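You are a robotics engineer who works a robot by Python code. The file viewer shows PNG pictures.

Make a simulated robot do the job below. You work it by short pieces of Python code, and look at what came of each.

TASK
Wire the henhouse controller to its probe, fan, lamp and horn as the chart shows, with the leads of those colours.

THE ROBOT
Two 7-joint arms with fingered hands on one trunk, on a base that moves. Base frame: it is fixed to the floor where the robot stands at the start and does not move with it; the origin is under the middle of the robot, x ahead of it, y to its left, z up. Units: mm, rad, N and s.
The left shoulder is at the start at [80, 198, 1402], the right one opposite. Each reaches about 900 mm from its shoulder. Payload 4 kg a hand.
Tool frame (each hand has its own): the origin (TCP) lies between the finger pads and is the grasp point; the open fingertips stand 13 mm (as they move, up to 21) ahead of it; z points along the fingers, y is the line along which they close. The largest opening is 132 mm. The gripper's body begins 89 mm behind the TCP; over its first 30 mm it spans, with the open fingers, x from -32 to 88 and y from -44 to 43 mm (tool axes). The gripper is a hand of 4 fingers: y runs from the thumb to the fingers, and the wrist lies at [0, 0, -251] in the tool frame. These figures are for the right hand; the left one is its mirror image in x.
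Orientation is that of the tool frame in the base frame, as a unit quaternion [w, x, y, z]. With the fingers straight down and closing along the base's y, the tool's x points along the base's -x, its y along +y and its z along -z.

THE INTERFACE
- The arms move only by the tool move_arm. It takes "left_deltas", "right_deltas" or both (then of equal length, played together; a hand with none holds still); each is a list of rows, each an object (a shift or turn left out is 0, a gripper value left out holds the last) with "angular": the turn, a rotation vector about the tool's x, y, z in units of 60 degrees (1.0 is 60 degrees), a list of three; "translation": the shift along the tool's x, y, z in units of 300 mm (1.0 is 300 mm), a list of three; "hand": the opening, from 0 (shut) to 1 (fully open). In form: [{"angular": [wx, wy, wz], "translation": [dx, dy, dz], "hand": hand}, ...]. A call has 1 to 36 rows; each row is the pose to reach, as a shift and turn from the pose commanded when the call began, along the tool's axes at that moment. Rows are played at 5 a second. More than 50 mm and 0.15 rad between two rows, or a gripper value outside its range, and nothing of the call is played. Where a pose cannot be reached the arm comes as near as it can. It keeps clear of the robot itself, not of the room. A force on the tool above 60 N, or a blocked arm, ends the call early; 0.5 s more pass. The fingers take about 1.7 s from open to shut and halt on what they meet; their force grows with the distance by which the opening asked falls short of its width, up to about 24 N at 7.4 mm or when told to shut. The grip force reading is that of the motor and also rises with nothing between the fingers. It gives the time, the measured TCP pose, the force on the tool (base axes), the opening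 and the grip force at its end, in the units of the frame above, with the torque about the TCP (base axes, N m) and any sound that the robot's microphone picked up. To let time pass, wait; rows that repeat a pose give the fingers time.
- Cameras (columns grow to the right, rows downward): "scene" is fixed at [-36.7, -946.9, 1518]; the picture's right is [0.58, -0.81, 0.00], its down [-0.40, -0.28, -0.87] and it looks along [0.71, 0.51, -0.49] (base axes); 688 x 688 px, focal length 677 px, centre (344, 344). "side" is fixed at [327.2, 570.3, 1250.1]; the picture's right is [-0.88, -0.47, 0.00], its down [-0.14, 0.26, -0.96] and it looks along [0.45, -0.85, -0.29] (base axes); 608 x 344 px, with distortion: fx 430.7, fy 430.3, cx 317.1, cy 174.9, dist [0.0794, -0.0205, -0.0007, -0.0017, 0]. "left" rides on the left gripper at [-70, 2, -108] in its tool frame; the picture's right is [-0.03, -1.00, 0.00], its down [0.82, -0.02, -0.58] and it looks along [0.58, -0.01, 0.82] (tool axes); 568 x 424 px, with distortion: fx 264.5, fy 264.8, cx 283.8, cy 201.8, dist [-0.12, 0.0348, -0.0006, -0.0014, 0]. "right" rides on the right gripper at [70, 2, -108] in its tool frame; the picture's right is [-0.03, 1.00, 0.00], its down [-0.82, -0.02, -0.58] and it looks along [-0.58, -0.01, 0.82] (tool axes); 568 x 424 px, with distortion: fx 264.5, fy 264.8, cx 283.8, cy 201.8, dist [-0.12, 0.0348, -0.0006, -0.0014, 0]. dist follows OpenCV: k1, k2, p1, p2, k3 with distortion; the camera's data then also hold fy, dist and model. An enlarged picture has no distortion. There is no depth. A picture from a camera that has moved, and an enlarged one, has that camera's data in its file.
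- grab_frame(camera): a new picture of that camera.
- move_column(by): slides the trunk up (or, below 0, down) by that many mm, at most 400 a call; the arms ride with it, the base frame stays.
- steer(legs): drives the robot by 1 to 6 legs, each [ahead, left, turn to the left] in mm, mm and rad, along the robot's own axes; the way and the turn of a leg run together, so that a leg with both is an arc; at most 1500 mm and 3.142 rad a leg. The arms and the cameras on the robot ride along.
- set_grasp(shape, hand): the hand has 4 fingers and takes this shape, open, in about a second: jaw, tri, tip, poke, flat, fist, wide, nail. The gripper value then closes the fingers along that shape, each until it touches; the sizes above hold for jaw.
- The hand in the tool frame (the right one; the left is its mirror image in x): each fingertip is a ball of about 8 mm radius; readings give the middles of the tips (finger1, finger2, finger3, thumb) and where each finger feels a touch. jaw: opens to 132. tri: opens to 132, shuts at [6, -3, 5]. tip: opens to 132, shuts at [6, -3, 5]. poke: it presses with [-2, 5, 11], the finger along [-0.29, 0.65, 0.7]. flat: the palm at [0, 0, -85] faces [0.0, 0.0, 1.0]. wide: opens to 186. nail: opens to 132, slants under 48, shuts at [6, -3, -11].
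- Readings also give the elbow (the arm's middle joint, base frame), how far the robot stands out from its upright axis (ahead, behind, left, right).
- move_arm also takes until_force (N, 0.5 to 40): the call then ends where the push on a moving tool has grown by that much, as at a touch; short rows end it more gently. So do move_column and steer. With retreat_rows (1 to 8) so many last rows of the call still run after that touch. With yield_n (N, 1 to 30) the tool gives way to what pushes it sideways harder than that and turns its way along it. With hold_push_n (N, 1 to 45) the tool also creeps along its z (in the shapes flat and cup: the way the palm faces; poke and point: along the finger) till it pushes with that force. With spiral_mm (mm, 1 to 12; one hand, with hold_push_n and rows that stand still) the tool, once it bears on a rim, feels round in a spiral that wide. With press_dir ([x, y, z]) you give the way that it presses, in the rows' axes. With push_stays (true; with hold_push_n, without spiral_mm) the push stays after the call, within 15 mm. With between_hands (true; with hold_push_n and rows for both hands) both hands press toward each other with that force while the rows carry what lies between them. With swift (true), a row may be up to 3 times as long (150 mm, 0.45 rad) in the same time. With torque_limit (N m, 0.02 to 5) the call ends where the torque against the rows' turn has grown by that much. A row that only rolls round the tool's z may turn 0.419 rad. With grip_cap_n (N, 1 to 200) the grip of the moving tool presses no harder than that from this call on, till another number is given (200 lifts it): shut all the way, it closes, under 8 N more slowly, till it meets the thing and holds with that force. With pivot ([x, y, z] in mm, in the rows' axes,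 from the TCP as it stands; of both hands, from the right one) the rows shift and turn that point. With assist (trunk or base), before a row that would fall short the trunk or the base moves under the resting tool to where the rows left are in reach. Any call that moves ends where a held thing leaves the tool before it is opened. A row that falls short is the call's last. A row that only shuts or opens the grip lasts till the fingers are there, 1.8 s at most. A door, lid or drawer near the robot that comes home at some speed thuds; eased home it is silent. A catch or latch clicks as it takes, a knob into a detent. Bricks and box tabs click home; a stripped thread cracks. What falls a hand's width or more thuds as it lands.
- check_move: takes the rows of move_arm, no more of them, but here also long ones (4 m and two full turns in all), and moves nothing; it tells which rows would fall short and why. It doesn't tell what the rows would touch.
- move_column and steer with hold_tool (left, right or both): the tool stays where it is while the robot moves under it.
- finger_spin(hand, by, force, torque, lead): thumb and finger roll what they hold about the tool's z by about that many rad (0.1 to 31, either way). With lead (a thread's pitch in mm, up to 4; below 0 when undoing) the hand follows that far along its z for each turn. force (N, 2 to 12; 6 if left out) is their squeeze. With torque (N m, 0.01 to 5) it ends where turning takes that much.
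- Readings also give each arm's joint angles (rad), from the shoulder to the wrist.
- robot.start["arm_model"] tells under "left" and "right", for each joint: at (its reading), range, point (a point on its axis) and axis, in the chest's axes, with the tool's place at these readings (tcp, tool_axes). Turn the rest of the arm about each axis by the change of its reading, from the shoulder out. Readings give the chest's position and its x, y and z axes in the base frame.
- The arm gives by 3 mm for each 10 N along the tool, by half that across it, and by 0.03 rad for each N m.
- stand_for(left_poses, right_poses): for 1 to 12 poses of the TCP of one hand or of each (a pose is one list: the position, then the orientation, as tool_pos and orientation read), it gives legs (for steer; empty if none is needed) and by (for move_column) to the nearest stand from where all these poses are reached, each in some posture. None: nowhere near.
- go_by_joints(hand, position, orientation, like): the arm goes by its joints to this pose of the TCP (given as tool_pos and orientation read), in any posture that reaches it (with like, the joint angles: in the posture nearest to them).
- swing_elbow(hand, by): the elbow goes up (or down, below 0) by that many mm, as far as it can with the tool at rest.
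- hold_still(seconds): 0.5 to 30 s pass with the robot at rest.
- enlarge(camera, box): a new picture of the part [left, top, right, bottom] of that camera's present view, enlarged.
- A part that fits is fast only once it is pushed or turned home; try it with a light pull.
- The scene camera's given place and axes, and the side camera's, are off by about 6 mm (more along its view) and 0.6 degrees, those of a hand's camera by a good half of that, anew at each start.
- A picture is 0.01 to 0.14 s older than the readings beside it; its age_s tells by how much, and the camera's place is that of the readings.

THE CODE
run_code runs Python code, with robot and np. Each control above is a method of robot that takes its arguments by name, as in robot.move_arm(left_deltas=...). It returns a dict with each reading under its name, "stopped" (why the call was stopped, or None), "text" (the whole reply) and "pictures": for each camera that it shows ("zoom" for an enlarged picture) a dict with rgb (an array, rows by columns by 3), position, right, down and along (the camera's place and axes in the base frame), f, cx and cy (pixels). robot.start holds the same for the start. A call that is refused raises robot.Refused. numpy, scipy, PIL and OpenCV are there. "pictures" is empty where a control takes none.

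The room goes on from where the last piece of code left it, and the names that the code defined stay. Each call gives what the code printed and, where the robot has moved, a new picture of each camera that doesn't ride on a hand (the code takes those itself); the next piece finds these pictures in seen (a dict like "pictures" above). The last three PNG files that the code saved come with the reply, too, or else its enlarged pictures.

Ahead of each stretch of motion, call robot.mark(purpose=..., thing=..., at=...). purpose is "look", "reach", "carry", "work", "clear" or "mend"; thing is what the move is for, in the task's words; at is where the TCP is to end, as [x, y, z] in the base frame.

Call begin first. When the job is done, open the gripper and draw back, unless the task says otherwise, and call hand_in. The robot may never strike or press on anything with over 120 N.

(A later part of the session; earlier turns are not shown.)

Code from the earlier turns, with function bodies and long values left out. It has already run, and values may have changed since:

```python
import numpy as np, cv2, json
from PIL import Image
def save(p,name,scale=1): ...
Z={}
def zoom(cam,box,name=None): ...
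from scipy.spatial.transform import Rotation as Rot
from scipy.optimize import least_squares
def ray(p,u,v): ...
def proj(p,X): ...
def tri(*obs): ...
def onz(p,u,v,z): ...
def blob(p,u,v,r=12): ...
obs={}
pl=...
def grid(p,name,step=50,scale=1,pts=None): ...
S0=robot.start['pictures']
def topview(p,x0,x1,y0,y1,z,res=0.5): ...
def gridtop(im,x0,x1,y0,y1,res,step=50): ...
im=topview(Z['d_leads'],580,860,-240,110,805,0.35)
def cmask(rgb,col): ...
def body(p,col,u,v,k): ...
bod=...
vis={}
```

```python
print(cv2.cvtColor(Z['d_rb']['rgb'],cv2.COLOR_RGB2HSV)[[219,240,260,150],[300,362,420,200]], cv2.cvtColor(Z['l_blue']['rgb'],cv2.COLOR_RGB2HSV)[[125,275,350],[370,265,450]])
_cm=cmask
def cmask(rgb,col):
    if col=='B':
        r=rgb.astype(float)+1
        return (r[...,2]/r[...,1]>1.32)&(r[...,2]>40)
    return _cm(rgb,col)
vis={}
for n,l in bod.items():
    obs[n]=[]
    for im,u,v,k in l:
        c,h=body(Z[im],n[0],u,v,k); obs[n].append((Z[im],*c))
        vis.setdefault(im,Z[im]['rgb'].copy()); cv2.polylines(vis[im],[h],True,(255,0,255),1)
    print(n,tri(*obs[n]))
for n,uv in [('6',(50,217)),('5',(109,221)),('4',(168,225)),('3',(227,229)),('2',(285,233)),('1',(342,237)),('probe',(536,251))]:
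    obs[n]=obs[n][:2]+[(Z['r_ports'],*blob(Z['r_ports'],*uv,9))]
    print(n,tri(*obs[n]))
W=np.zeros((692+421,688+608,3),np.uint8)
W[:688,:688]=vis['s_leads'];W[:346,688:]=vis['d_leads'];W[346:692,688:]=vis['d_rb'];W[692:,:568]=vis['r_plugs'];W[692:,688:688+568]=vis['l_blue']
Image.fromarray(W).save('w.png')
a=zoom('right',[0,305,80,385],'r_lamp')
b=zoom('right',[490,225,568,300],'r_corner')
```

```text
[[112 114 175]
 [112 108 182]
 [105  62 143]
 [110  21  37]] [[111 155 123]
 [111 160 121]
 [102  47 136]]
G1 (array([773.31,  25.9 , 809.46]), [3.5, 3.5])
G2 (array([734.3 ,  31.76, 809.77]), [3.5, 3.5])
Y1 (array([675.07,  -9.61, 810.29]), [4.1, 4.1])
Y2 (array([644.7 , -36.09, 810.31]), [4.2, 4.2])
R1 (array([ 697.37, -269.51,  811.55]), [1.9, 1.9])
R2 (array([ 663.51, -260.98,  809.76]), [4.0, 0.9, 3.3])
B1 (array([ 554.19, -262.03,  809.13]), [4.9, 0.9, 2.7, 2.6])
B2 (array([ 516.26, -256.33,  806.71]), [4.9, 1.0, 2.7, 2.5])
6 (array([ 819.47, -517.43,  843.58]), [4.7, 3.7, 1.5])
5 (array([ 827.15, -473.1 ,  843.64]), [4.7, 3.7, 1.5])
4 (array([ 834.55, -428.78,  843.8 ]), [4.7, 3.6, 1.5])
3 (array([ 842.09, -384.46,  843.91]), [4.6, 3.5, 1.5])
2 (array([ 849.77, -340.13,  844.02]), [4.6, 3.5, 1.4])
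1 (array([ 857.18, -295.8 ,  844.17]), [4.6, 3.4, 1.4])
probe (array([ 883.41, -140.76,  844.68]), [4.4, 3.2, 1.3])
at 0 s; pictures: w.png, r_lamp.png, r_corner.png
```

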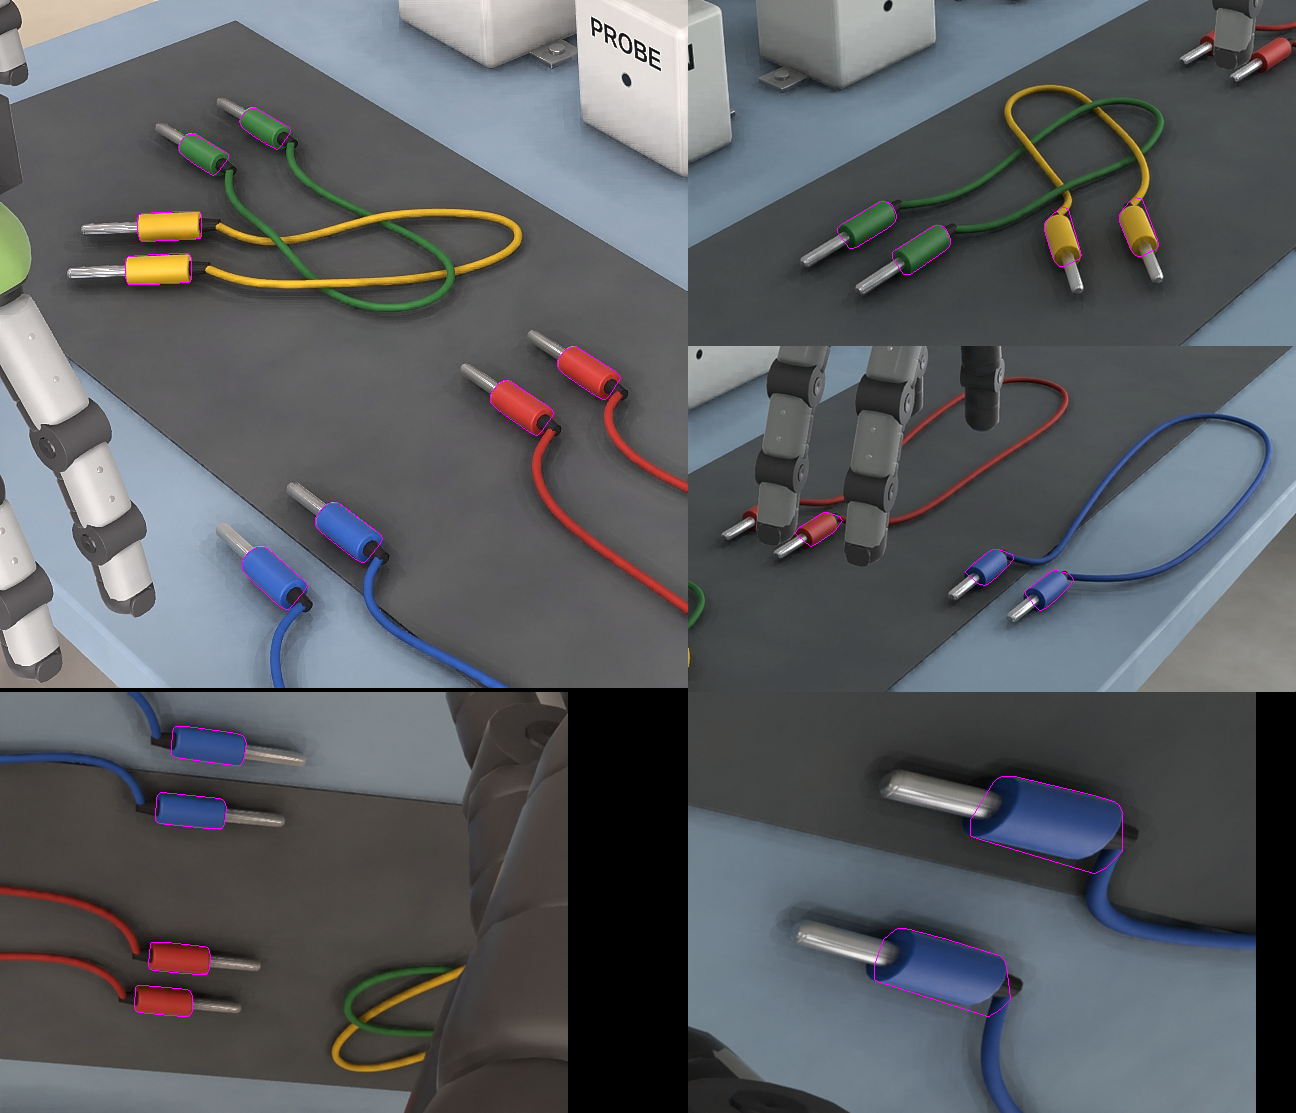

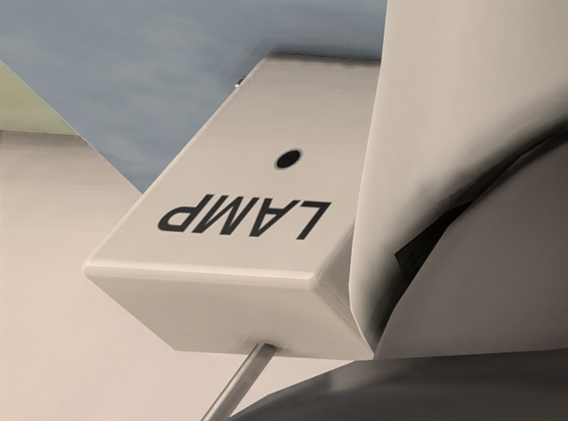

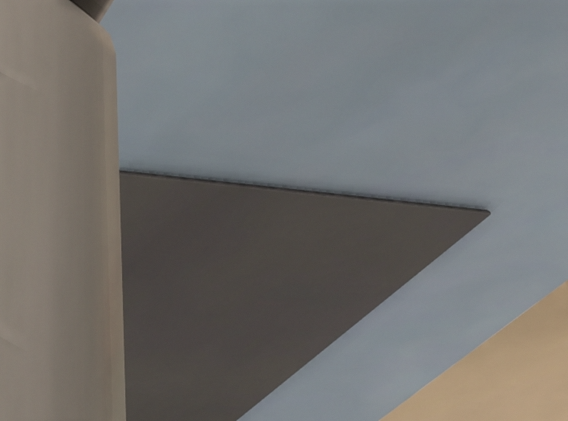

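```python
def camname(p):
    if 'cam' in p: return p['cam']
    for k in S0:
        if np.linalg.norm(p['position']-S0[k]['position'])<1: return k
for k,p in Z.items(): p['cam']=camname(p)
for k,p in S0.items(): p['cam']=k
def zoom(cam,box,name=None):
    r=robot.enlarge(camera=cam,box=[int(b) for b in box])
    p=r['pictures']['zoom']; p['cam']=cam
    if name: 
        Z[name]=p; save(p,name+'.png')
    return p
CORR={k:np.zeros(6) for k in S0}
def corr(p,c=None):
    c=CORR[p['cam']] if c is None else c
    Rm=np.stack([p['right'],p['down'],p['along']],1)
    U,_,Vt=np.linalg.svd(Rm);Rm=U@Vt
    R2=Rm@Rot.from_rotvec(c[3:]/1000).as_matrix()
    q=dict(p);q['position']=p['position']+Rm@c[:3];q['right'],q['down'],q['along']=R2.T
    return q
obs['lamp']=[(Z['s_horn'],*blob(Z['s_horn'],446,429,14)),(Z['r_lamp'],*blob(Z['r_lamp'],288,159,20))]
obs['horn']=[(Z['s_horn'],*blob(Z['s_horn'],120,255,12))]
obs['B1']=obs['B1'][:3]+[(Z['l_blue'],355,126)]
obs['B2']=obs['B2'][:3]+[(Z['l_blue'],249,275)]
tips={'G1t':[('s_leads',221,103),('d_leads',117,262)],'G2t':[('s_leads',160,129),('d_leads',173,290)],
'Y1t':[('s_leads',85,229.5),('d_leads',389,289)],'Y2t':[('s_leads',71,273.5),('d_leads',468,278)],
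'R1t':[('s_leads',533,336),('d_rb',38,189),('r_plugs',237,316)],'R2t':[('s_leads',466,370),('d_rb',92,207),('r_plugs',256,274)],
'B1t':[('s_leads',294,489),('d_rb',266,249),('r_plugs',280,128.5),('l_blue',207,93)],'B2t':[('s_leads',223,530),('d_rb',325,271),('r_plugs',300,68),('l_blue',118,241)]}
for n,l in tips.items(): obs[n]=[(Z[a],u,v) for a,u,v in l]
obs['matNL']=[(Z['r_corner'],490,211),(S0['left'],77,1.5)]
X={n:(tri(*o)[0] if len(o)>1 else onz(*o[0],844)) for n,o in obs.items()}
SOCK=['1','2','3','4','5','6','fan','probe','horn','lamp']
CAMS=['scene','side','left','right']
EXTRA=[]
def BA(verbose=True):
    names=list(obs)
    def unpack(v): return {k:v[6*i:6*i+6] for i,k in enumerate(CAMS)},{n:v[24+3*i:27+3*i] for i,n in enumerate(names)}
    def res(v,show=False):
        C,P=unpack(v);r=[]
        for k in CAMS:
            s=np.array([3.5,3.5,6,6,6,6.]) if k in('scene','side') else np.array([2,2,3,3.5,3.5,3.5])
            r+=list(C[k]/s)
        cache={}
        for n in names:
            e=[]
            for p,u,vv in obs[n]:
                if id(p) not in cache: cache[id(p)]=corr(p,C[p['cam']])
                q=cache[id(p)]
                dist=(P[n]-q['position'])@q['along']
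                d=(proj(q,P[n])-(u,vv))*dist/q['f']
                s=0.3 if n in SOCK else (0.7 if n!='matNL' else 1.5)
                r+=list(d/s);e.append(round(float(np.linalg.norm(d)),1))
            if show: print(n,P[n],e)
        zs=np.array([P[n][2] for n in SOCK]);r+=list((zs-zs.mean())/0.15)
        zs=np.array([P[n][2] for n in ['G1','G2','Y1','Y2','R1','R2','B1']]);r+=list((zs-zs.mean())/0.3)
        for f in EXTRA: r+=list(f(C,P))
        return np.array(r)
    v0=np.concatenate([CORR[k] for k in CAMS]+[X[n] for n in names])
    s=least_squares(res,v0,loss='soft_l1',f_scale=2)
    C,P=unpack(s.x);CORR.update(C);X.update(P)
    res(s.x,verbose)
    cov=np.linalg.inv(s.jac.T@s.jac);sd=unpack(np.sqrt(np.diag(cov)))
    for k in CAMS: print(k,C[k],sd[0][k])
    print('sd',sd[1]['3'],sd[1]['G2'])
BA()
for n in bod: 
    d=X[n+'t']-X[n];print(n,np.linalg.norm(d).round(1),np.degrees(np.arctan2(d[1],d[0])).round(1),d[2].round(1))
d=X['6']-X['1'];print(np.linalg.norm(d)/5,np.degrees(np.arctan2(d[1],d[0]))+90)
u=d/np.linalg.norm(d);nrm=np.array([-u[1],u[0],0])
for n in SOCK: print(n,((X[n]-X['1'])@u).round(1),((X[n]-X['1'])@nrm).round(1))
```

```text
1 [ 859.14 -297.54  844.11] [0.0, 0.0, 0.0]
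2 [ 851.71 -341.91  844.1 ] [0.0, 0.0, 0.0]
3 [ 844.04 -386.31  844.11] [0.1, 0.0, 0.1]
4 [ 836.51 -430.69  844.11] [0.1, 0.1, 0.1]
5 [ 829.1  -475.09  844.1 ] [0.1, 0.1, 0.1]
6 [ 821.46 -519.51  844.12] [0.1, 0.0, 0.1]
fan [914.01  24.92 844.1 ] [0.1, 0.1]
probe [ 885.51 -142.32  844.11] [0.1, 0.1, 0.2]
G1 [775.22  24.52 809.04] [0.2, 0.4]
G2 [736.17  30.35 809.08] [0.2, 0.3]
Y1 [676.9  -11.27 809.18] [0.5, 0.7]
Y2 [646.45 -37.88 809.19] [0.5, 0.7]
R1 [ 704.57 -269.32  809.11] [0.2, 0.3]
R2 [ 665.14 -262.68  809.2 ] [0.4, 0.1, 0.3]
B1 [ 554.48 -263.38  809.1 ] [0.4, 0.5, 0.5, 0.8]
B2 [ 516.48 -257.61  806.69] [0.5, 0.4, 0.3, 0.4]
lamp [ 766.66 -842.82  844.07] [0.1, 0.1]
horn [ 795.11 -674.93  844.1 ] [0.0]
G1t [782.    66.27 807.67] [0.3, 0.3]
G2t [742.62  71.59 807.4 ] [0.2, 0.2]
Y1t [649.25  21.69 808.22] [0.2, 0.2]
Y2t [618.79  -4.61 808.05] [0.3, 0.3]
R1t [ 712.79 -227.37  808.59] [0.5, 0.1, 0.4]
R2t [ 672.92 -220.94  808.83] [0.5, 0.2, 0.5]
B1t [ 562.07 -221.52  808.33] [0.5, 0.3, 0.3, 0.4]
B2t [ 525.51 -216.46  806.63] [0.2, 0.7, 0.3, 0.5]
matNL [617.21 187.92 799.84] [0.3, 0.4]
scene [ 3.8  -0.63 -0.72  2.97  0.31 -5.59] [2.99 2.46 4.4  2.11 2.45 2.01]
side [ 0.61  2.65 -2.17  1.14  0.78 -2.01] [2.69 2.34 3.79 1.99 2.67 2.13]
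left [ 0.76  1.6   0.16 -1.3   0.31  3.45] [1.76 1.81 2.17 3.43 3.24 3.56]
right [ 1.45  0.59  1.88 -0.23 -4.81 -0.47] [1.71 1.58 2.05 2.57 1.78 1.88]
sd [2.66 2.12 2.38] [2.35 2.19 2.23]
G1 42.3 80.8 -1.4
G2 41.8 81.1 -1.7
Y1 43.0 130.0 -1.0
Y2 43.3 129.7 -1.1
R1 42.8 78.9 -0.5
R2 42.5 79.4 -0.4
B1 42.6 79.7 -0.8
B2 42.1 77.6 -0.1
45.02882574568148 -9.635027664171929
1 0.0 0.0
2 45.0 0.1
3 90.0 -0.0
4 135.1 -0.0
5 180.1 0.1
6 225.1 -0.0
fan -327.1 0.1
probe -157.4 0.0
horn 382.8 0.0
lamp 553.1 0.1
at 0 s; pictures: none, as the robot has not moved
```

```python
robot.mark(purpose='reach',thing='green lead, nearer plug',at=[736,30,815])
r=robot.set_grasp(shape='tip',hand='left')
print(r['text'])
p=robot.grab_frame(camera='left')['pictures']['left'];save(p,'l.png',2)
zoom('side',[310,100,450,260],'d_hand');
```

```text
t: 0.9
left_tool_pos: [530.1, -9.1, 986.7]
left_orientation: [-0.001, 0.0, 1.0, 0.002]
left_ft_force: [-0.1, -0.8, 0.4]
left_wrist_torque: [0.01, 0.03, -0.01]
left_width: 132.1
left_gripper_force: 0.0
left_shape: tip
left_fingertips: [[-17.5, 74.2, 4.9], [17.3, 74.2, 5.5], [17.7, -74.0, 5.2], [-17.7, -73.6, 5.0]]
left_joint angles: [-0.431, 0.459, 0.176, 1.393, 1.955, 2.742, -2.327]
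left_elbow: [264.7, 113.9, 1138.2]
right_tool_pos: [330.0, -320.6, 987.5]
right_orientation: [-0.001, -0.001, 1.0, 0.001]
right_ft_force: [0.2, -0.7, 0.7]
right_wrist_torque: [0.03, 0.0, 0.01]
right_width: 131.7
right_gripper_force: 0.1
right_shape: jaw
right_fingertips: [[18.0, 74.2, 4.8], [-18.1, 74.1, 4.8], [-17.9, -73.8, 4.8], [17.3, -73.6, 5.1]]
right_joint angles: [0.457, -0.702, 1.091, 1.656, 1.899, 2.805, -0.131]
right_elbow: [71.0, -193.4, 1131.4]
trunk travel left (down, up): [-811.0, 29.0]
robot x, y, heading: [0.3, -2.3, -0.001]
stands out: [624.0, 275.0, 287.0, 403.0]
chest position: [1.9, -1.3, 1401.5]
chest axes: [[1.0, 0.0, -0.0017], [0.0, 1.0, 0.0008], [0.0017, -0.0008, 1.0]]
at 1 s; pictures: scene, side, l.png, d_hand.png
```

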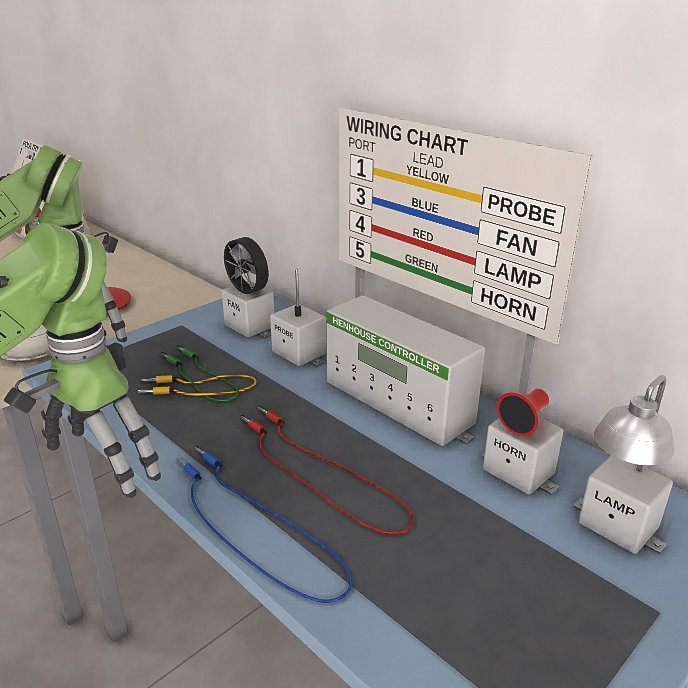

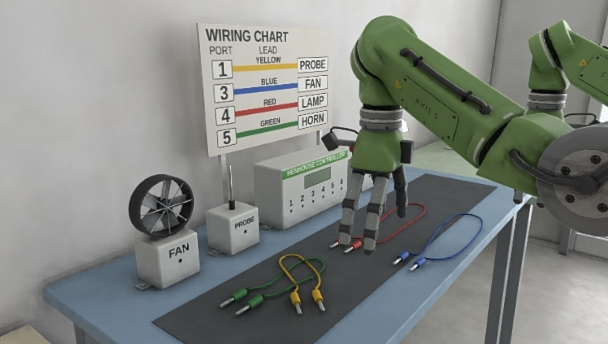

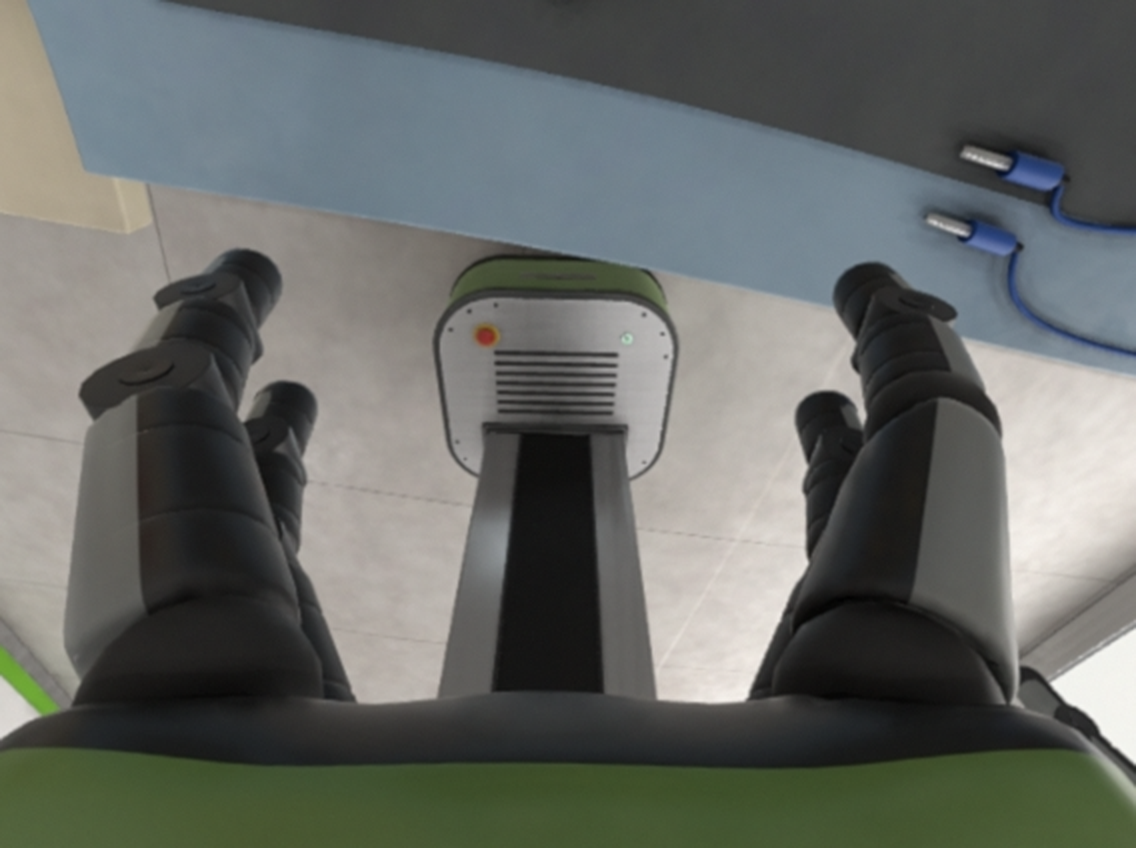

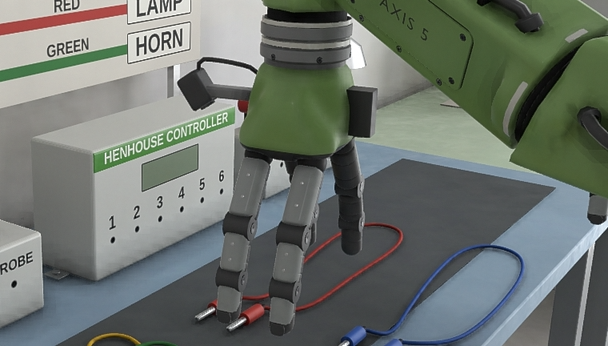

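```python
ST=r
U=u.copy();U[2]=0;U/=np.linalg.norm(U);N=np.array([-U[1],U[0],0]);O=X['1'].copy();O[2]=0
def W_(s,d,z): return O+U*s-N*d+np.array([0,0,z])
def T_(P): P=np.asarray(P,float);return np.array([(P-O)@U,-(P-O)@N,P[2]])
def ond(p,u,v,d):
    o,e=ray(corr(p),u,v);return o+e*((O-N*d-o)@N)/(e@N)
def triC(*o): return tri(*[(corr(p),u,v) for p,u,v in o])
for n in X: print(n,T_(X[n]))
print('ctrl top front L,R',T_(ond(Z['s_ctrl'],64,121,0)),T_(ond(Z['s_ctrl'],536,335,0)),'bottom',T_(ond(Z['s_ctrl'],505,634,0)))
print('ctrl back',T_(onz(corr(Z['s_ctrl']),668,258,930)))
print('probe box top',T_(ond(Z['s_fan'],305,410,0)),T_(ond(Z['s_fan'],425,470,0)))
print('probe tip',T_(triC((Z['s_fan'],416,208),(Z['d_ctrl'],254,36))[0]))
print('fan hub',T_(triC((Z['s_fan'],173,202),(Z['d_ctrl'],114,130))[0]))
print('chart TL',T_(triC((S0['scene'],340,108),(S0['side'],196,23))[0]),'BL',T_(triC((S0['scene'],339,261),(S0['side'],209,156))[0]))
def ons(p,u,v,s):
    o,e=ray(corr(p),u,v);return o+e*((O+U*s-o)@U)/(e@U)
print('horn mouth',T_(ons(Z['s_horn'],150,108,382.8)),'top',T_(ons(Z['s_horn'],150,42,382.8)))
print('lamp shade top',T_(ons(Z['s_horn'],547,70,553)),'rim centre',T_(ons(Z['s_horn'],519,205,553)), 'rim radius',128/2136.7*((W_(553,-30,950)-S0['scene']['position'])@S0['scene']['along']))
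print('table edge',T_(onz(corr(S0['scene']),350,686,800)),T_(onz(corr(S0['scene']),120,475,800)))
p=corr(Z['d_hand'])
for uv in [(378,90),(375,137),(352,135),(178,82),(195,112),(240,150),(262,60),(352,60)]:
    o,e=ray(p,*uv);print(uv,o+e*(-9-o[1])/e[1]-np.array(ST['left_tool_pos']))
```

```text
1 [  0.     0.   844.11]
2 [ 44.99  -0.1  844.1 ]
3 [ 90.05   0.03 844.11]
4 [135.06   0.03 844.11]
5 [180.07  -0.1  844.1 ]
6 [225.14  -0.   844.12]
fan [-327.1    -0.13  844.1 ]
probe [-157.44   -0.02  844.11]
G1 [-303.47  136.64  809.04]
G2 [-302.68  176.12  809.08]
Y1 [-251.72  227.58  809.18]
Y2 [-220.39  253.15  809.19]
R1 [ -1.95 157.11 809.11]
R2 [ -1.9 197.1 809.2]
B1 [ 17.31 306.08 809.1 ]
B2 [ 17.99 344.5  806.69]
lamp [553.07  -0.08 844.07]
horn [382.79  -0.04 844.1 ]
G1t [-345.77  136.94  807.67]
G2t [-344.42  176.66  807.4 ]
Y1t [-279.59  260.36  808.22]
Y2t [-248.57  285.98  808.05]
R1t [-44.68 156.03 808.59]
R2t [-44.35 196.41 808.83]
B1t [-25.23 305.6  808.33]
B2t [-24.09 342.49 806.63]
matNL [-438.12  319.77  799.84]
ctrl top front L,R [-27.71   0.   957.44] [258.33   0.   960.13] bottom [257.    -0.   803.42]
ctrl back [ 229.98 -140.56  930.  ]
probe box top [-195.46   -0.    888.99] [-108.71    0.    889.51]
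probe tip [-157.07  -40.57  991.94]
fan hub [-325.74  -25.3   949.67]
chart TL [-137.15 -140.89 1288.2 ] BL [-133.9  -136.23  990.73]
horn mouth [382.8   -7.27 928.96] top [382.8    2.69 971.25]
lamp shade top [ 553.     -8.63 1032.76] rim centre [553.   -18.69 958.86] rim radius 55.09812085719736
table edge [456.24 423.6  800.  ] [-61.93 428.19 800.  ]
(378, 90) [-49.77   0.1  132.2 ]
(375, 137) [-49.92   0.1  100.91]
(352, 135) [-34.52   0.1  100.27]
(178, 82) [ 94.86   0.1  122.83]
(195, 112) [ 81.07   0.1  102.38]
(240, 150) [45.42  0.1  79.  ]
(262, 60) [ 30.92   0.1  144.47]
(352, 60) [-31.49   0.1  150.07]
at 1 s; pictures: none, as the robot has not moved
```

```python
AM=robot.start['arm_model']
def fk(side,q):
    m=AM[side];Rm=np.eye(3);t=np.zeros(3);pts=[];axs=[]
    for i in range(7):
        a=np.array(m['axis'][i]);a=a/np.linalg.norm(a);p=np.array(m['point'][i])
        pts.append(Rm@p+t);axs.append(Rm@a)
        Ri=Rot.from_rotvec(a*(q[i]-m['at'][i])).as_matrix()
        t=Rm@(p-Ri@p)+t;Rm=Rm@Ri
    return Rm@np.array(m['tcp'])+t,Rm@np.array(m['tool_axes']).T,np.array(pts),np.array(axs)
def ik(side,P,Rt,q0,chest,hd,iters=60,center=0.1):
    Rz=Rot.from_euler('z',hd).as_matrix();P=Rz.T@(P-chest);Rt=Rz.T@Rt
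    rg=np.array(AM[side]['range']);q=np.array(q0,float);mid=rg.mean(1);hw=(rg[:,1]-rg[:,0])/2
    for it in range(iters):
        p,Rm,pts,axs=fk(side,q)
        e=np.concatenate([(P-p)/300,Rot.from_matrix(Rt@Rm.T).as_rotvec()])
        J=np.concatenate([np.cross(axs,p-pts).T/300,axs.T])
        Ji=J.T@np.linalg.inv(J@J.T+1e-3*np.eye(6))
        x=(q-mid)/hw
        dq=Ji@e+(np.eye(7)-Ji@J)@(-center*x**3*(it<iters-8))
        n=np.abs(dq).max()
        if n>0.3: dq*=0.3/n
        q=np.clip(q+dq,rg[:,0],rg[:,1])
    return q,np.linalg.norm(e[:3])*300,np.linalg.norm(e[3:]),np.min(np.minimum(q-rg[:,0],rg[:,1]-q))
HN=np.arctan2(N[1],N[0])
def toolR(side,head,tilt,roll=0):
    # head: heading of the plug (base frame), tilt: lean of fingers toward the plug tip; camera behind the plug
    a=np.array([np.cos(head),np.sin(head),0]);dn=np.array([0,0,-1.])
    z=dn*np.cos(tilt)+a*np.sin(tilt);f=a*np.cos(tilt)-dn*np.sin(tilt)
    x=-f if side=='right' else f
    Rm=np.stack([x,np.cross(z,x),z],1)
    return Rot.from_rotvec(a*roll).as_matrix()@Rm
D=np.radians
def test(s,d,zc,tilt,hd=HN):
    ch=W_(s,d,zc);print('stand',s,d,zc,'tilt',tilt,ch)
    for side,seq in [('left',[('G2',81),('Y1',130),('probe',None),('Y2',130),('1',None),('G1',81),('B1',80),('fan',None),('3',None)]),('right',[('R1',79),('4',None),('R2',79),('lamp',None),('horn',None),('5',None),('B1',79),('3',None),('1',None),('Y2',130)])]:
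        q=np.array(AM[side]['at'])
        if side=='left': q[6]+=np.pi+1
        for n,h in seq:
            P=X[n]-(N*17 if h is None else 0)
            q,ep,er,mg=ik(side,P,toolR(side,HN if h is None else D(h),D(tilt)),q,ch,hd)
            print('  ',side,n,q,round(ep,1),round(er,2),round(mg,2))
test(60,680,1380,30)
# lamp shade rim
p=corr(Z['s_horn']);rim=[(392,172),(397,192),(420,218),(460,243),(510,262),(560,269),(610,262),(638,245),(646,222)]
def f(v):
    return [np.linalg.norm((T_(onz(p,a,b,v[0]))[:2]-[553,v[1]]))-v[2] for a,b in rim]
s=least_squares(f,[970,0,55]);print(s.x,s.fun)
```

```text
stand 60 680 1380 tilt 30 [ 178.69 -242.88 1380.  ]
   left G2 [0.09 0.2  0.15 1.2  2.04 1.83 2.51] 0.0 0.0 0.49
   left Y1 [0.07 0.4  0.04 1.04 1.89 2.36 3.  ] 0.0 0.02 0.0
   left probe [0.04 0.27 0.2  1.14 2.81 1.28 1.17] 0.0 0.0 0.06
   left Y2 [0.   0.27 0.11 1.14 1.82 2.48 2.98] 0.0 0.0 0.02
   left 1 [-0.29  0.34  0.2   1.02  2.63  1.26  1.56] 0.0 0.0 0.24
   left G1 [0.08 0.35 0.14 0.99 2.08 1.75 2.59] 0.0 0.0 0.42
   left B1 [-0.76  0.13  0.16  1.29  1.77  2.48  2.85] 0.0 0.0 0.15
   left fan [0.39 0.47 0.05 1.03 2.86 1.27 0.77] 31.5 0.14 0.0
   left 3 [-0.46  0.5   0.15  0.84  2.55  1.21  1.78] 0.0 0.0 0.32
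   right R1 [-0.29  0.4  -0.03  1.18  2.86  1.67 -0.25] 69.8 0.28 0.0
   right 4 [-0.26  0.33  0.19  1.06  2.64  1.27  1.51] 0.0 0.0 0.22
   right R2 [-0.31  0.25 -0.01  1.35  2.86  1.71 -0.22] 63.5 0.26 0.0
   right lamp [ 0.58  0.79 -0.1   0.73  2.86  1.16  0.56] 61.8 0.3 0.0
   right horn [0.27 0.37 0.11 1.11 2.86 1.28 0.91] 16.2 0.07 0.0
   right 5 [-0.17  0.29  0.21  1.1   2.69  1.27  1.4 ] 0.0 0.0 0.17
   right B1 [-0.36 -0.1   0.02  1.73  2.86  1.75 -0.16] 56.2 0.23 0.0
   right 3 [-0.35  0.39  0.17  0.99  2.6   1.25  1.62] 0.0 0.0 0.26
   right 1 [-0.51  0.58  0.11  0.75  2.53  1.18  1.86] 0.0 0.0 0.33
   right Y2 [-0.72  1.16 -0.28  0.21  2.86  1.41 -0.74] 85.2 0.32 0.0
[969.72 -11.49  50.23] [-0.13  0.44 -0.05 -0.56  0.13  0.24 -0.01  0.15 -0.2 ]
at 1 s; pictures: none, as the robot has not moved
```

```python
for uv in [(70,618),(118,635)]: print('leg',T_(onz(corr(S0['scene']),*uv,0)))
for uv in [(107,64),(141,73),(409,113),(444,104)]: print('leg',T_(onz(corr(S0['right']),*uv,0)))
for uv in [(277,145),(219,160),(336,160)]: print('base',onz(corr(S0['left']),*uv,300))
for uv in [(277,128),]: print('base',onz(corr(S0['left']),*uv,100))
print('col',onz(corr(S0['left']),277,215,300))
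qL=np.array([0.04,0.27,0.2,1.14,2.5,1.4,1.2])
for zc in (1400,1320,1250):
  for dd in (620,700):
    print('zc',zc,'d',dd)
    ch=W_(0,dd,zc)
    for lab,dt,z,h,rl in [('ins',17,844,0,0),('ins r+25',17,844,0,25),('ins r-25',17,844,0,-25),('pick90 d150',150,809,90,0),('pick90 d340',340,809,90,0),('pick140',240,809,140,0)]:
        out=[]
        for s in range(-500,301,100):
            q,ep,er,mg=ik('left',W_(s,dt,z),toolR('left',HN+D(h),D(28),D(rl)),qL+[0,0,0,0,0,0,D(h)],ch,HN,40)
            out.append('%5.2f'%mg if ep<1 and er<.01 else '  -  ')
        print('   %-12s'%lab,' '.join(out))
```

```text
leg [-578.27  428.64    0.  ]
leg [-441.04  363.77    0.  ]
leg [792.67 376.24   0.  ]
leg [658.51 355.57   0.  ]
leg [-444.71  351.4     0.  ]
leg [-581.74  415.35    0.  ]
base [255.83   4.54 300.  ]
base [198.96 198.2  300.  ]
base [ 207.44 -193.13  300.  ]
base [240.89   8.38 100.  ]
col [-30.13   2.22 300.  ]
zc 1400 d 620
   ins            -     -     -    0.10  0.22  0.33  0.39   -     -  
   ins r+25      0.15  0.33  0.50  0.65  0.68  0.57   -     -     -  
   ins r-25       -     -     -     -     -     -     -     -     -  
   pick90 d150   0.63  0.55  0.41  0.26  0.08   -     -     -     -  
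   pick90 d340   0.52  0.63  0.38  0.18  0.08   -     -     -     -  
   pick140       0.15  0.11  0.01   -     -     -     -     -     -  
zc 1400 d 700
   ins            -     -     -    0.05  0.15  0.24   -     -     -  
   ins r+25      0.18  0.34  0.49  0.60  0.48   -     -     -     -  
   ins r-25       -     -     -     -     -     -     -     -     -  
   pick90 d150   0.45  0.40  0.29  0.13   -     -     -     -     -  
   pick90 d340   0.60  0.64  0.44  0.27  0.13   -     -     -     -  
   pick140        -     -     -     -     -     -     -     -     -  
zc 1320 d 620
   ins            -    0.00  0.11  0.22  0.33  0.43  0.48  0.48   -  
   ins r+25      0.22  0.39  0.56  0.71  0.79  0.73  0.51   -     -  
   ins r-25       -     -     -     -     -     -     -    0.03  0.05
   pick90 d150   0.74  0.80  0.66  0.49  0.38  0.22   -     -     -  
   pick90 d340   0.63  0.57  0.53  0.24  0.03  0.00  0.00   -     -  
   pick140       0.48  0.28  0.09  0.00   -     -     -     -     -  
zc 1320 d 700
   ins            -     -    0.06  0.16  0.25  0.33  0.36   -     -  
   ins r+25      0.23  0.38  0.53  0.65  0.67  0.49   -     -     -  
   ins r-25       -     -     -     -     -     -     -     -     -  
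   pick90 d150   0.65  0.68  0.58  0.45  0.27   -     -     -     -  
   pick90 d340   0.71  0.80  0.60  0.33  0.14  0.08  0.12   -     -  
   pick140       0.26  0.29  0.19  0.04   -     -     -     -     -  
zc 1250 d 620
   ins           0.02  0.12  0.23  0.34  0.45  0.54  0.58  0.57   -  
   ins r+25      0.31  0.47  0.65  0.81  0.90  0.86  0.68   -     -  
   ins r-25       -     -     -     -     -     -    0.07  0.12  0.14
   pick90 d150   0.78  0.60  0.42  0.26  0.17  0.12  0.22   -     -  
   pick90 d340   0.66  0.50  0.35  0.04  0.00  0.00  0.00  0.00   -  
   pick140       0.29  0.12  0.00  0.00   -     -     -     -     -  
zc 1250 d 700
   ins            -    0.06  0.17  0.27  0.36  0.42  0.45   -     -  
   ins r+25      0.29  0.45  0.60  0.72  0.79  0.65   -     -     -  
   ins r-25       -     -     -     -     -     -     -     -     -  
   pick90 d150   0.80  0.70  0.54  0.41  0.33  0.32   -     -     -  
   pick90 d340   0.76  0.58  0.34  0.12  0.03  0.00  0.00   -     -  
   pick140       0.36  0.16  0.03  0.00   -     -     -     -     -
at 1 s; pictures: none, as the robot has not moved
```

```python
def pose(r=None,side='left'):
    r=r or ST
    q=r[side+'_orientation'];return np.array(r[side+'_tool_pos'],float),Rot.from_quat([q[1],q[2],q[3],q[0]]).as_matrix()
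def rep(r):
    global ST
    if 'left_tool_pos' in r: ST=r
    P,Rm=pose()
    F=np.array(r['left_ft_force'])
    print('t',r['t'],'stop:',r['stopped'],'| tcp',P,'T',T_(P),'| F(s,in,z)',np.array([F@U,F@N,F[2]]),'w',r['left_width'],'gf',r['left_gripper_force'],'q',r['left_joint angles'])
    known=('t:','left_','right_','trunk','robot x','stands','chest')
    for l in r['text'].split('\n'):
        if not l.startswith(known) or 'touch' in l or 'feel' in l: print('   >',l)
    return r
def drive_to(s,d,hd=HN,**kw):
    x,y,h=ST['robot x, y, heading'];G=W_(s,d,0)[:2]-[x,y];dh=hd-h
    # a leg is an arc: undo its curvature
    c,sn=np.cos(h+dh/2),np.sin(h+dh/2);k=1 if abs(dh)<1e-4 else (dh/2)/np.sin(dh/2)
    leg=[float(k*(c*G[0]+sn*G[1])),float(k*(-sn*G[0]+c*G[1])),float(dh)]
    r=rep(robot.steer(legs=[leg],**kw));x,y,h=r['robot x, y, heading'];print('base',T_([x,y,0]),np.degrees(h-HN));return r
robot.mark(purpose='reach',thing='green lead, nearer plug',at=[736,30,815])
drive_to(55,660)
rep(robot.move_column(by=-75));print(ST['text'])
```

```text
t 3.5 stop: None | tcp [ 718.9 -334.3  986.4] T [ 59.72 132.11 986.4 ] | F(s,in,z) [-0.33  0.76 -0.3 ] w 132.1 gf 0.1 q [-0.431, 0.461, 0.173, 1.391, 1.958, 2.738, -2.323]
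base [ 48.68 663.96   0.  ] 0.2958156035395053
t 5.0 stop: None | tcp [ 716.8 -332.6  911. ] T [ 58.39 134.46 911.  ] | F(s,in,z) [0.46 0.28 0.2 ] w 132.1 gf 0.1 q [-0.431, 0.471, 0.15, 1.405, 1.958, 2.737, -2.323]
t: 5.0
left_tool_pos: [716.8, -332.6, 911.0]
left_orientation: [-0.001, 0.083, 0.997, 0.0]
left_ft_force: [0.2, -0.5, 0.2]
left_wrist_torque: [-0.01, 0.01, 0.02]
left_width: 132.1
left_gripper_force: 0.1
left_shape: tip
left_fingertips: [[-17.5, 74.2, 4.9], [17.3, 74.2, 5.5], [17.7, -74.0, 5.2], [-17.7, -73.6, 5.0]]
left_joint angles: [-0.431, 0.471, 0.15, 1.405, 1.958, 2.737, -2.323]
left_elbow: [478.7, -169.5, 1061.8]
right_tool_pos: [467.6, -607.6, 910.6]
right_orientation: [-0.001, 0.084, 0.996, 0.001]
right_ft_force: [-0.1, 0.3, -0.2]
right_wrist_torque: [0.01, 0.01, 0.0]
right_width: 131.7
right_gripper_force: 0.1
right_shape: jaw
right_fingertips: [[18.0, 74.2, 4.8], [-18.1, 74.1, 4.8], [-17.9, -73.8, 4.8], [17.3, -73.6, 5.1]]
right_joint angles: [0.459, -0.693, 1.073, 1.667, 1.894, 2.812, -0.136]
right_elbow: [232.7, -436.4, 1056.2]
trunk travel left (down, up): [-736.0, 104.0]
robot x, y, heading: [196.3, -234.4, -0.163]
stands out: [625.0, 275.0, 287.0, 403.0]
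chest position: [197.8, -237.5, 1328.0]
chest axes: [[0.9859, -0.1674, -0.0019], [0.1674, 0.9859, 0.0008], [0.0017, -0.0011, 1.0]]
at 5 s; pictures: scene, side
```

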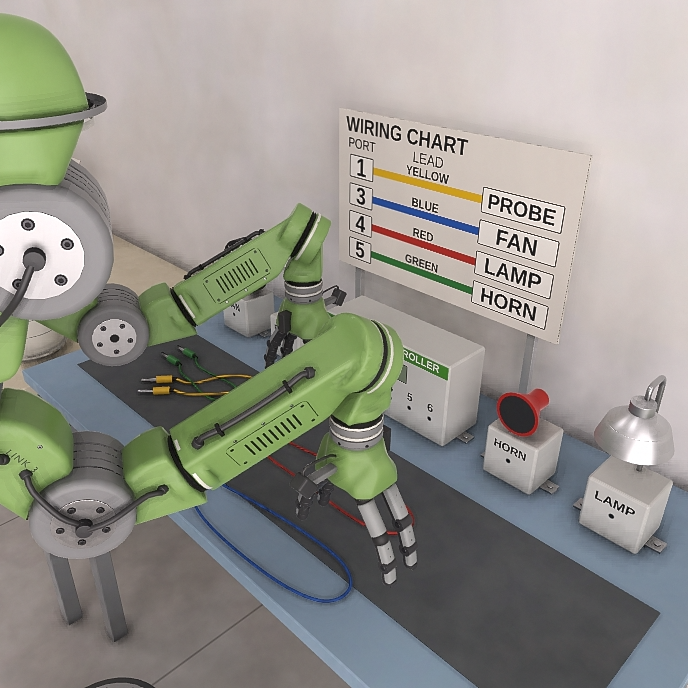

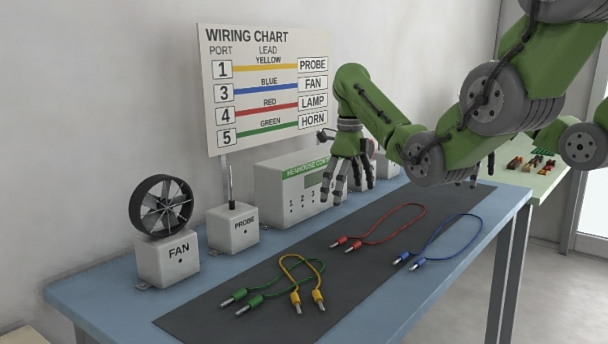

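```python
from scipy.interpolate import CubicSpline, PchipInterpolator
def grab(cam='left',name=None,scale=2):
    p=robot.grab_frame(camera=cam)['pictures'][cam];p['cam']=cam
    if name: Z[name]=p; save(p,name+'.png',scale)
    return p
GP=np.array([-6.,-3,5])   # pinch point in the left tool frame
def cur_params(near=None):
    P,Rm=pose()
    y=Rm[:,1];h=np.arctan2(y[1],y[0])+np.pi/2
    f=least_squares(lambda v:Rot.from_matrix(toolR('left',v[0],v[1],0).T@Rm).as_rotvec(),[h,0.3])
    h=np.degrees(f.x[0]-HN)
    if near is not None: h+=360*np.round((near-h)/360)
    return np.array([*T_(P+Rm@GP),h,np.degrees(f.x[1]),0.])
def wp_pose(w):
    Rm=toolR('left',HN+D(w[3]),D(w[4]),D(w[5]));return W_(*w[:3])-Rm@GP,Rm
def rows_for(poses,hands=None):
    P0,R0=pose();out=[]
    for i,(P,Rm) in enumerate(poses):
        row={'translation':(R0.T@(P-P0)/300).tolist(),'angular':(Rot.from_matrix(R0.T@Rm).as_rotvec()/D(60)).tolist()}
        if hands is not None and hands[i] is not None: row['hand']=float(np.clip(hands[i],0,1))
        out.append(row)
    return out
def path(wps,step=35,astep=0.14,w0=None,hand=None,ease=0.25):
    # wps: pinch-point waypoints [s,d,z,heading,tilt,roll] in table coordinates
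    w0=cur_params(wps[0][3]) if w0 is None else np.array(w0,float)
    Wp=np.array([w0]+[list(w)+[0]*(6-len(w)) for w in wps],float)
    dl=np.maximum(np.linalg.norm(np.diff(Wp[:,:3],axis=0),axis=1)/step,D(np.linalg.norm(np.diff(Wp[:,3:],axis=0),axis=1))/astep)
    t=np.concatenate([[0],np.cumsum(np.maximum(dl,1e-3))]);f=PchipInterpolator(t,Wp)
    tt=np.linspace(0,t[-1],400);ps=[wp_pose(w) for w in f(tt)]
    c=np.array([max(np.linalg.norm(a[0]-b[0])/step,np.linalg.norm(Rot.from_matrix(a[1].T@b[1]).as_rotvec())/astep) for a,b in zip(ps,ps[1:])])
    c=np.concatenate([[0],np.cumsum(c)])
    n=int(np.ceil(c[-1]+(1 if ease else 0)));n=max(n,2)
    wgt=np.ones(n)
    if ease and n>3: wgt[0]=wgt[-1]=0.5
    k=np.cumsum(wgt)/wgt.sum()
    ws=f(np.interp(k*c[-1],c,tt))
    hands=None
    if hand is not None: hands=[hand[0]+(hand[1]-hand[0])*min(1,x/0.8) for x in k]
    return rows_for([wp_pose(w) for w in ws],hands),ws
grab('left','l_a')
print(cur_params(-180))
g=T_(X['G2'])
rows,ws=path([[g[0]+25,g[1],875,90.5,28]],w0=cur_params(-180),hand=(1,0.3),astep=0.145)
print(len(rows))
print(robot.check_move(left_deltas=rows)['text'])
```

```text
[  61.38  128.47  905.99 -179.88    0.11    0.  ]
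34
left hand would fall short: row 23, 24, 25, 26, 27, 28, 29, 30, 31, 32, 33, 34 (row 23: joint 3, 7 at its end (1 is at the shoulder); short by 5.0 mm and 2.199 rad; another posture of the arm reaches the last pose; with assist the robot looks for a place from which the rows are in reach)
left fingertips at the last pose, as now bent (base frame): [[806.0, -18.0, 871.0], [811.0, 14.0, 888.0], [665.0, 37.0, 888.0], [660.0, 6.0, 871.0]]
at 5 s; pictures: scene, side, l_a.png
```

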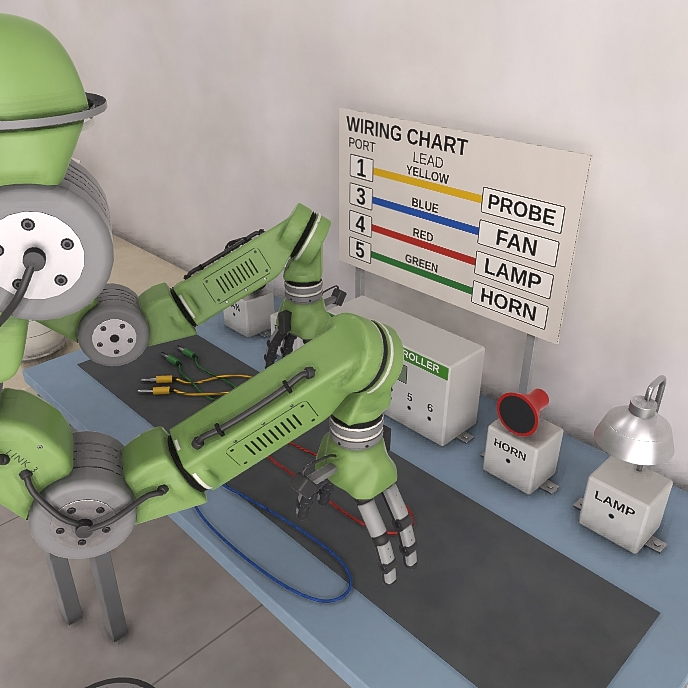

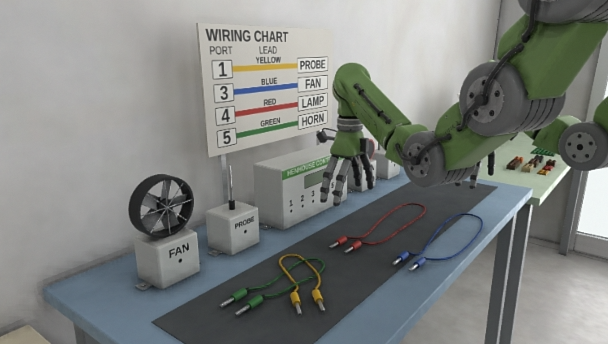

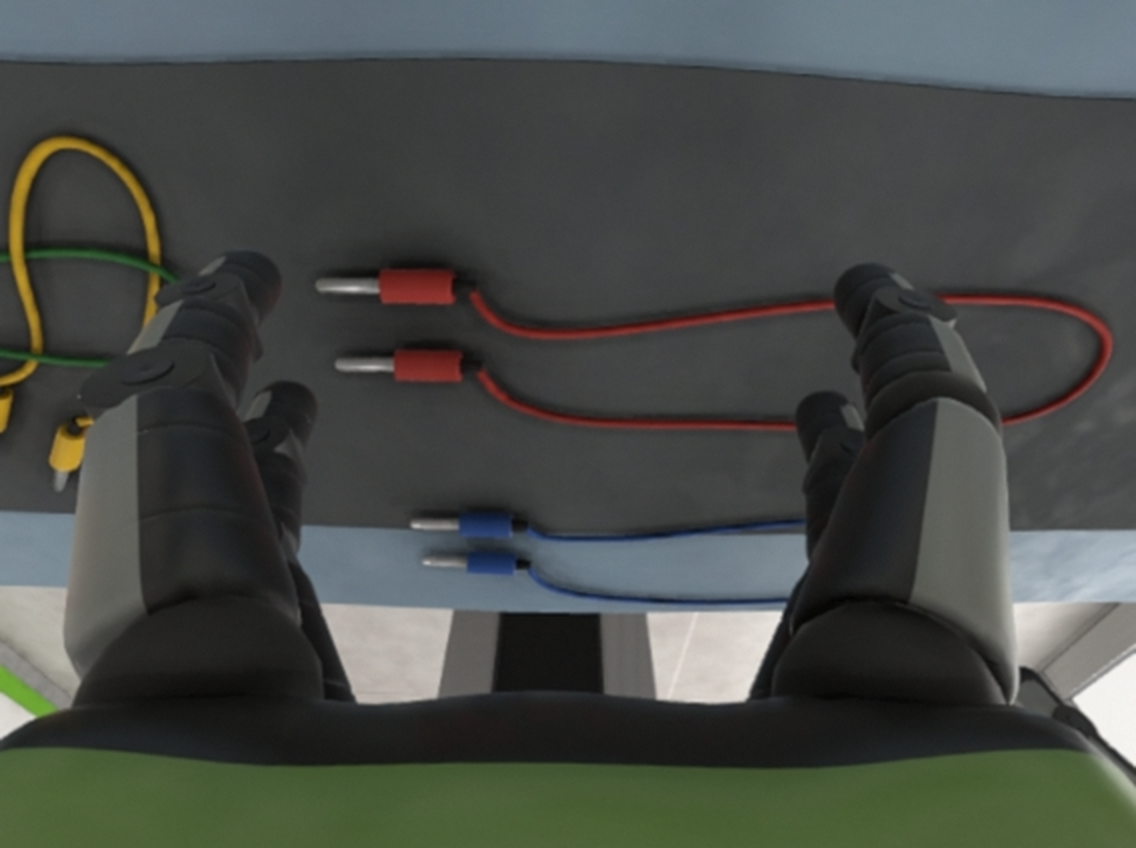

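```python
def rows_for(poses,hands=None):
    P0,R0=pose();out=[];prev=np.zeros(3)
    for i,(P,Rm) in enumerate(poses):
        v=Rot.from_matrix(R0.T@Rm).as_rotvec();n=np.linalg.norm(v)
        if n>1e-6:
            v2=v*(n-2*np.pi)/n
            if np.linalg.norm(v2-prev)<np.linalg.norm(v-prev): v=v2
        prev=v
        row={'translation':(R0.T@(P-P0)/300).tolist(),'angular':(v/D(60)).tolist()}
        if hands is not None and hands[i] is not None: row['hand']=float(np.clip(hands[i],0,1))
        out.append(row)
    return out
rows,ws=path([[g[0]+25,g[1],875,90.5,28]],w0=cur_params(-180),hand=(1,0.3),astep=0.145)
print(len(rows),robot.check_move(left_deltas=rows)['text'])
p=zoom('left',[145,120,285,300],'l_a_z')
print(p['rgb'].shape)
pc=corr(p)
grid(p,'l_a_z.png',50,2,[proj(pc,X[n]) for n in ['R1','R2','B1','B2','R1t','R2t','B1t','B2t']])
```

```text
34 every row is in reach
left fingertips at the last pose, as now bent (base frame): [[806.0, -18.0, 871.0], [811.0, 14.0, 888.0], [665.0, 37.0, 888.0], [660.0, 6.0, 871.0]]
(421, 568, 3)
at 5 s; pictures: scene, side, l_a_z.png
```

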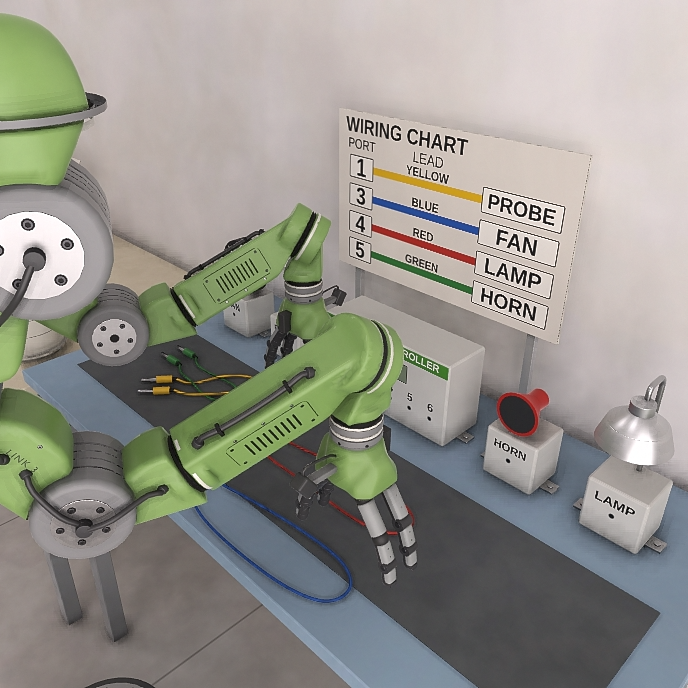

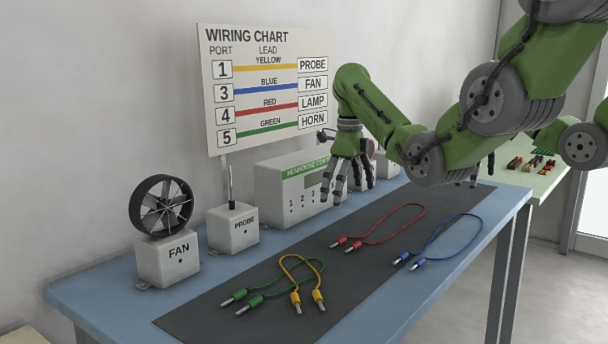

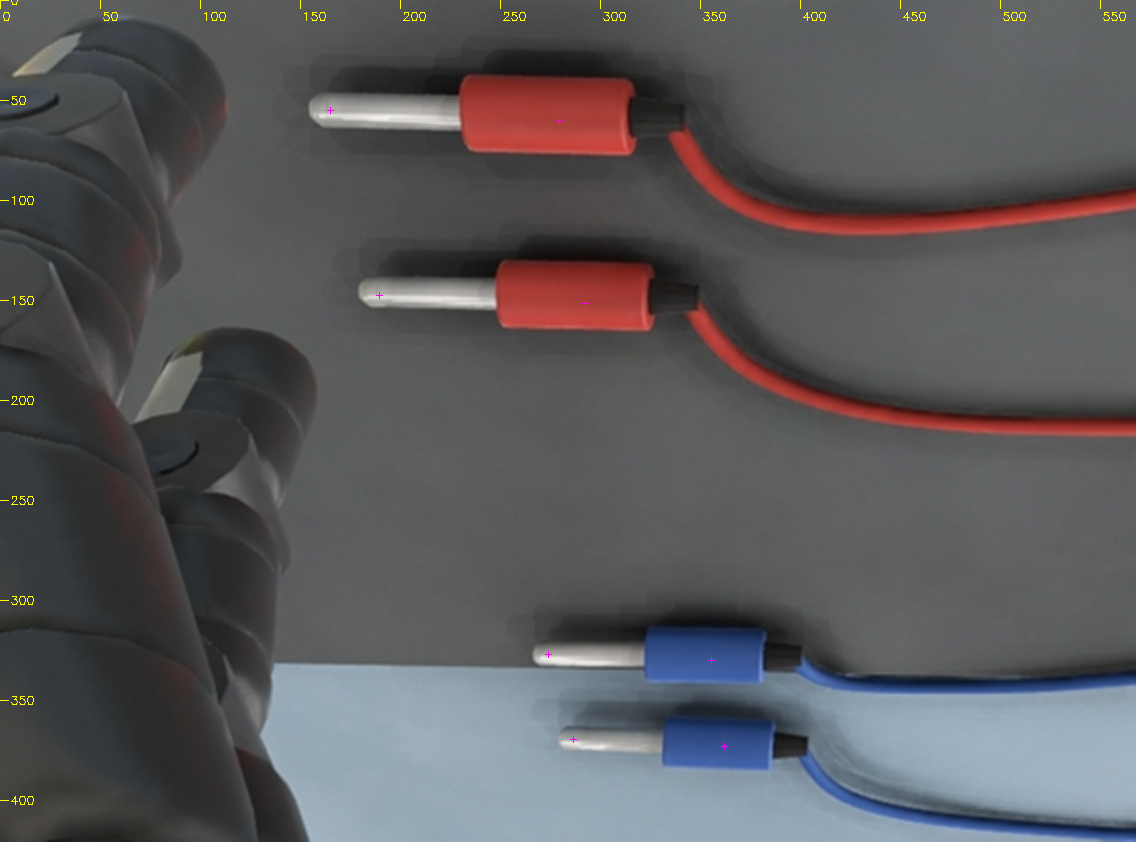

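```python
for n,uv in {'R1':(273.5,57.3),'R2':(287.5,147.5),'B1':(352.5,327.3),'B2':(359,371),'R1t':(160,55.3),'R2t':(184,146),'B1t':(270,327),'B2t':(283,369.5)}.items(): obs[n].append((Z['l_a_z'],*uv))
BA(False)
robot.mark(purpose='reach',thing='green lead, nearer plug',at=[736,30,815])
rep(robot.move_arm(left_deltas=rows))
print(ST['left_fingertips'],cur_params(90))
grab('left','l_b')
zoom('side',[190,170,370,330],'d_hand');
```

```text
scene [ 4.2  -0.74  0.24  3.51 -0.39 -6.59] [2.84 2.39 3.55 2.02 2.39 1.82]
side [ 0.89  2.51 -3.01  1.14 -0.41 -2.27] [2.6  2.27 3.18 1.92 2.5  2.08]
left [ 1.51  1.41  0.49 -2.53  0.38  0.5 ] [1.64 1.77 1.78 3.11 2.89 1.4 ]
right [ 1.66  1.06  2.15 -0.64 -4.01 -1.52] [1.55 1.52 2.03 2.43 1.65 1.69]
sd [2.13 1.86 2.06] [2.03 2.09 1.87]
t 12.8 stop: None | tcp [734.7   7.8 883.4] T [-280.2   173.79  883.4 ] | F(s,in,z) [ 0.22 -0.67 -0.4 ] w 39.8 gf 0.1 q [0.037, 0.265, -0.042, 1.782, 1.625, 2.508, 1.913]
   > left joints allow a turn about the tool's z of: [5.411, -1.047]
[[-17.6, 28.1, 5.1], [17.5, 27.4, 5.4], [18.0, -27.1, 4.3], [-18.6, -28.0, 5.0]] [-277.24  176.73  876.15   90.37   28.02    0.  ]
at 13 s; pictures: scene, side, l_b.png, d_hand.png
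```

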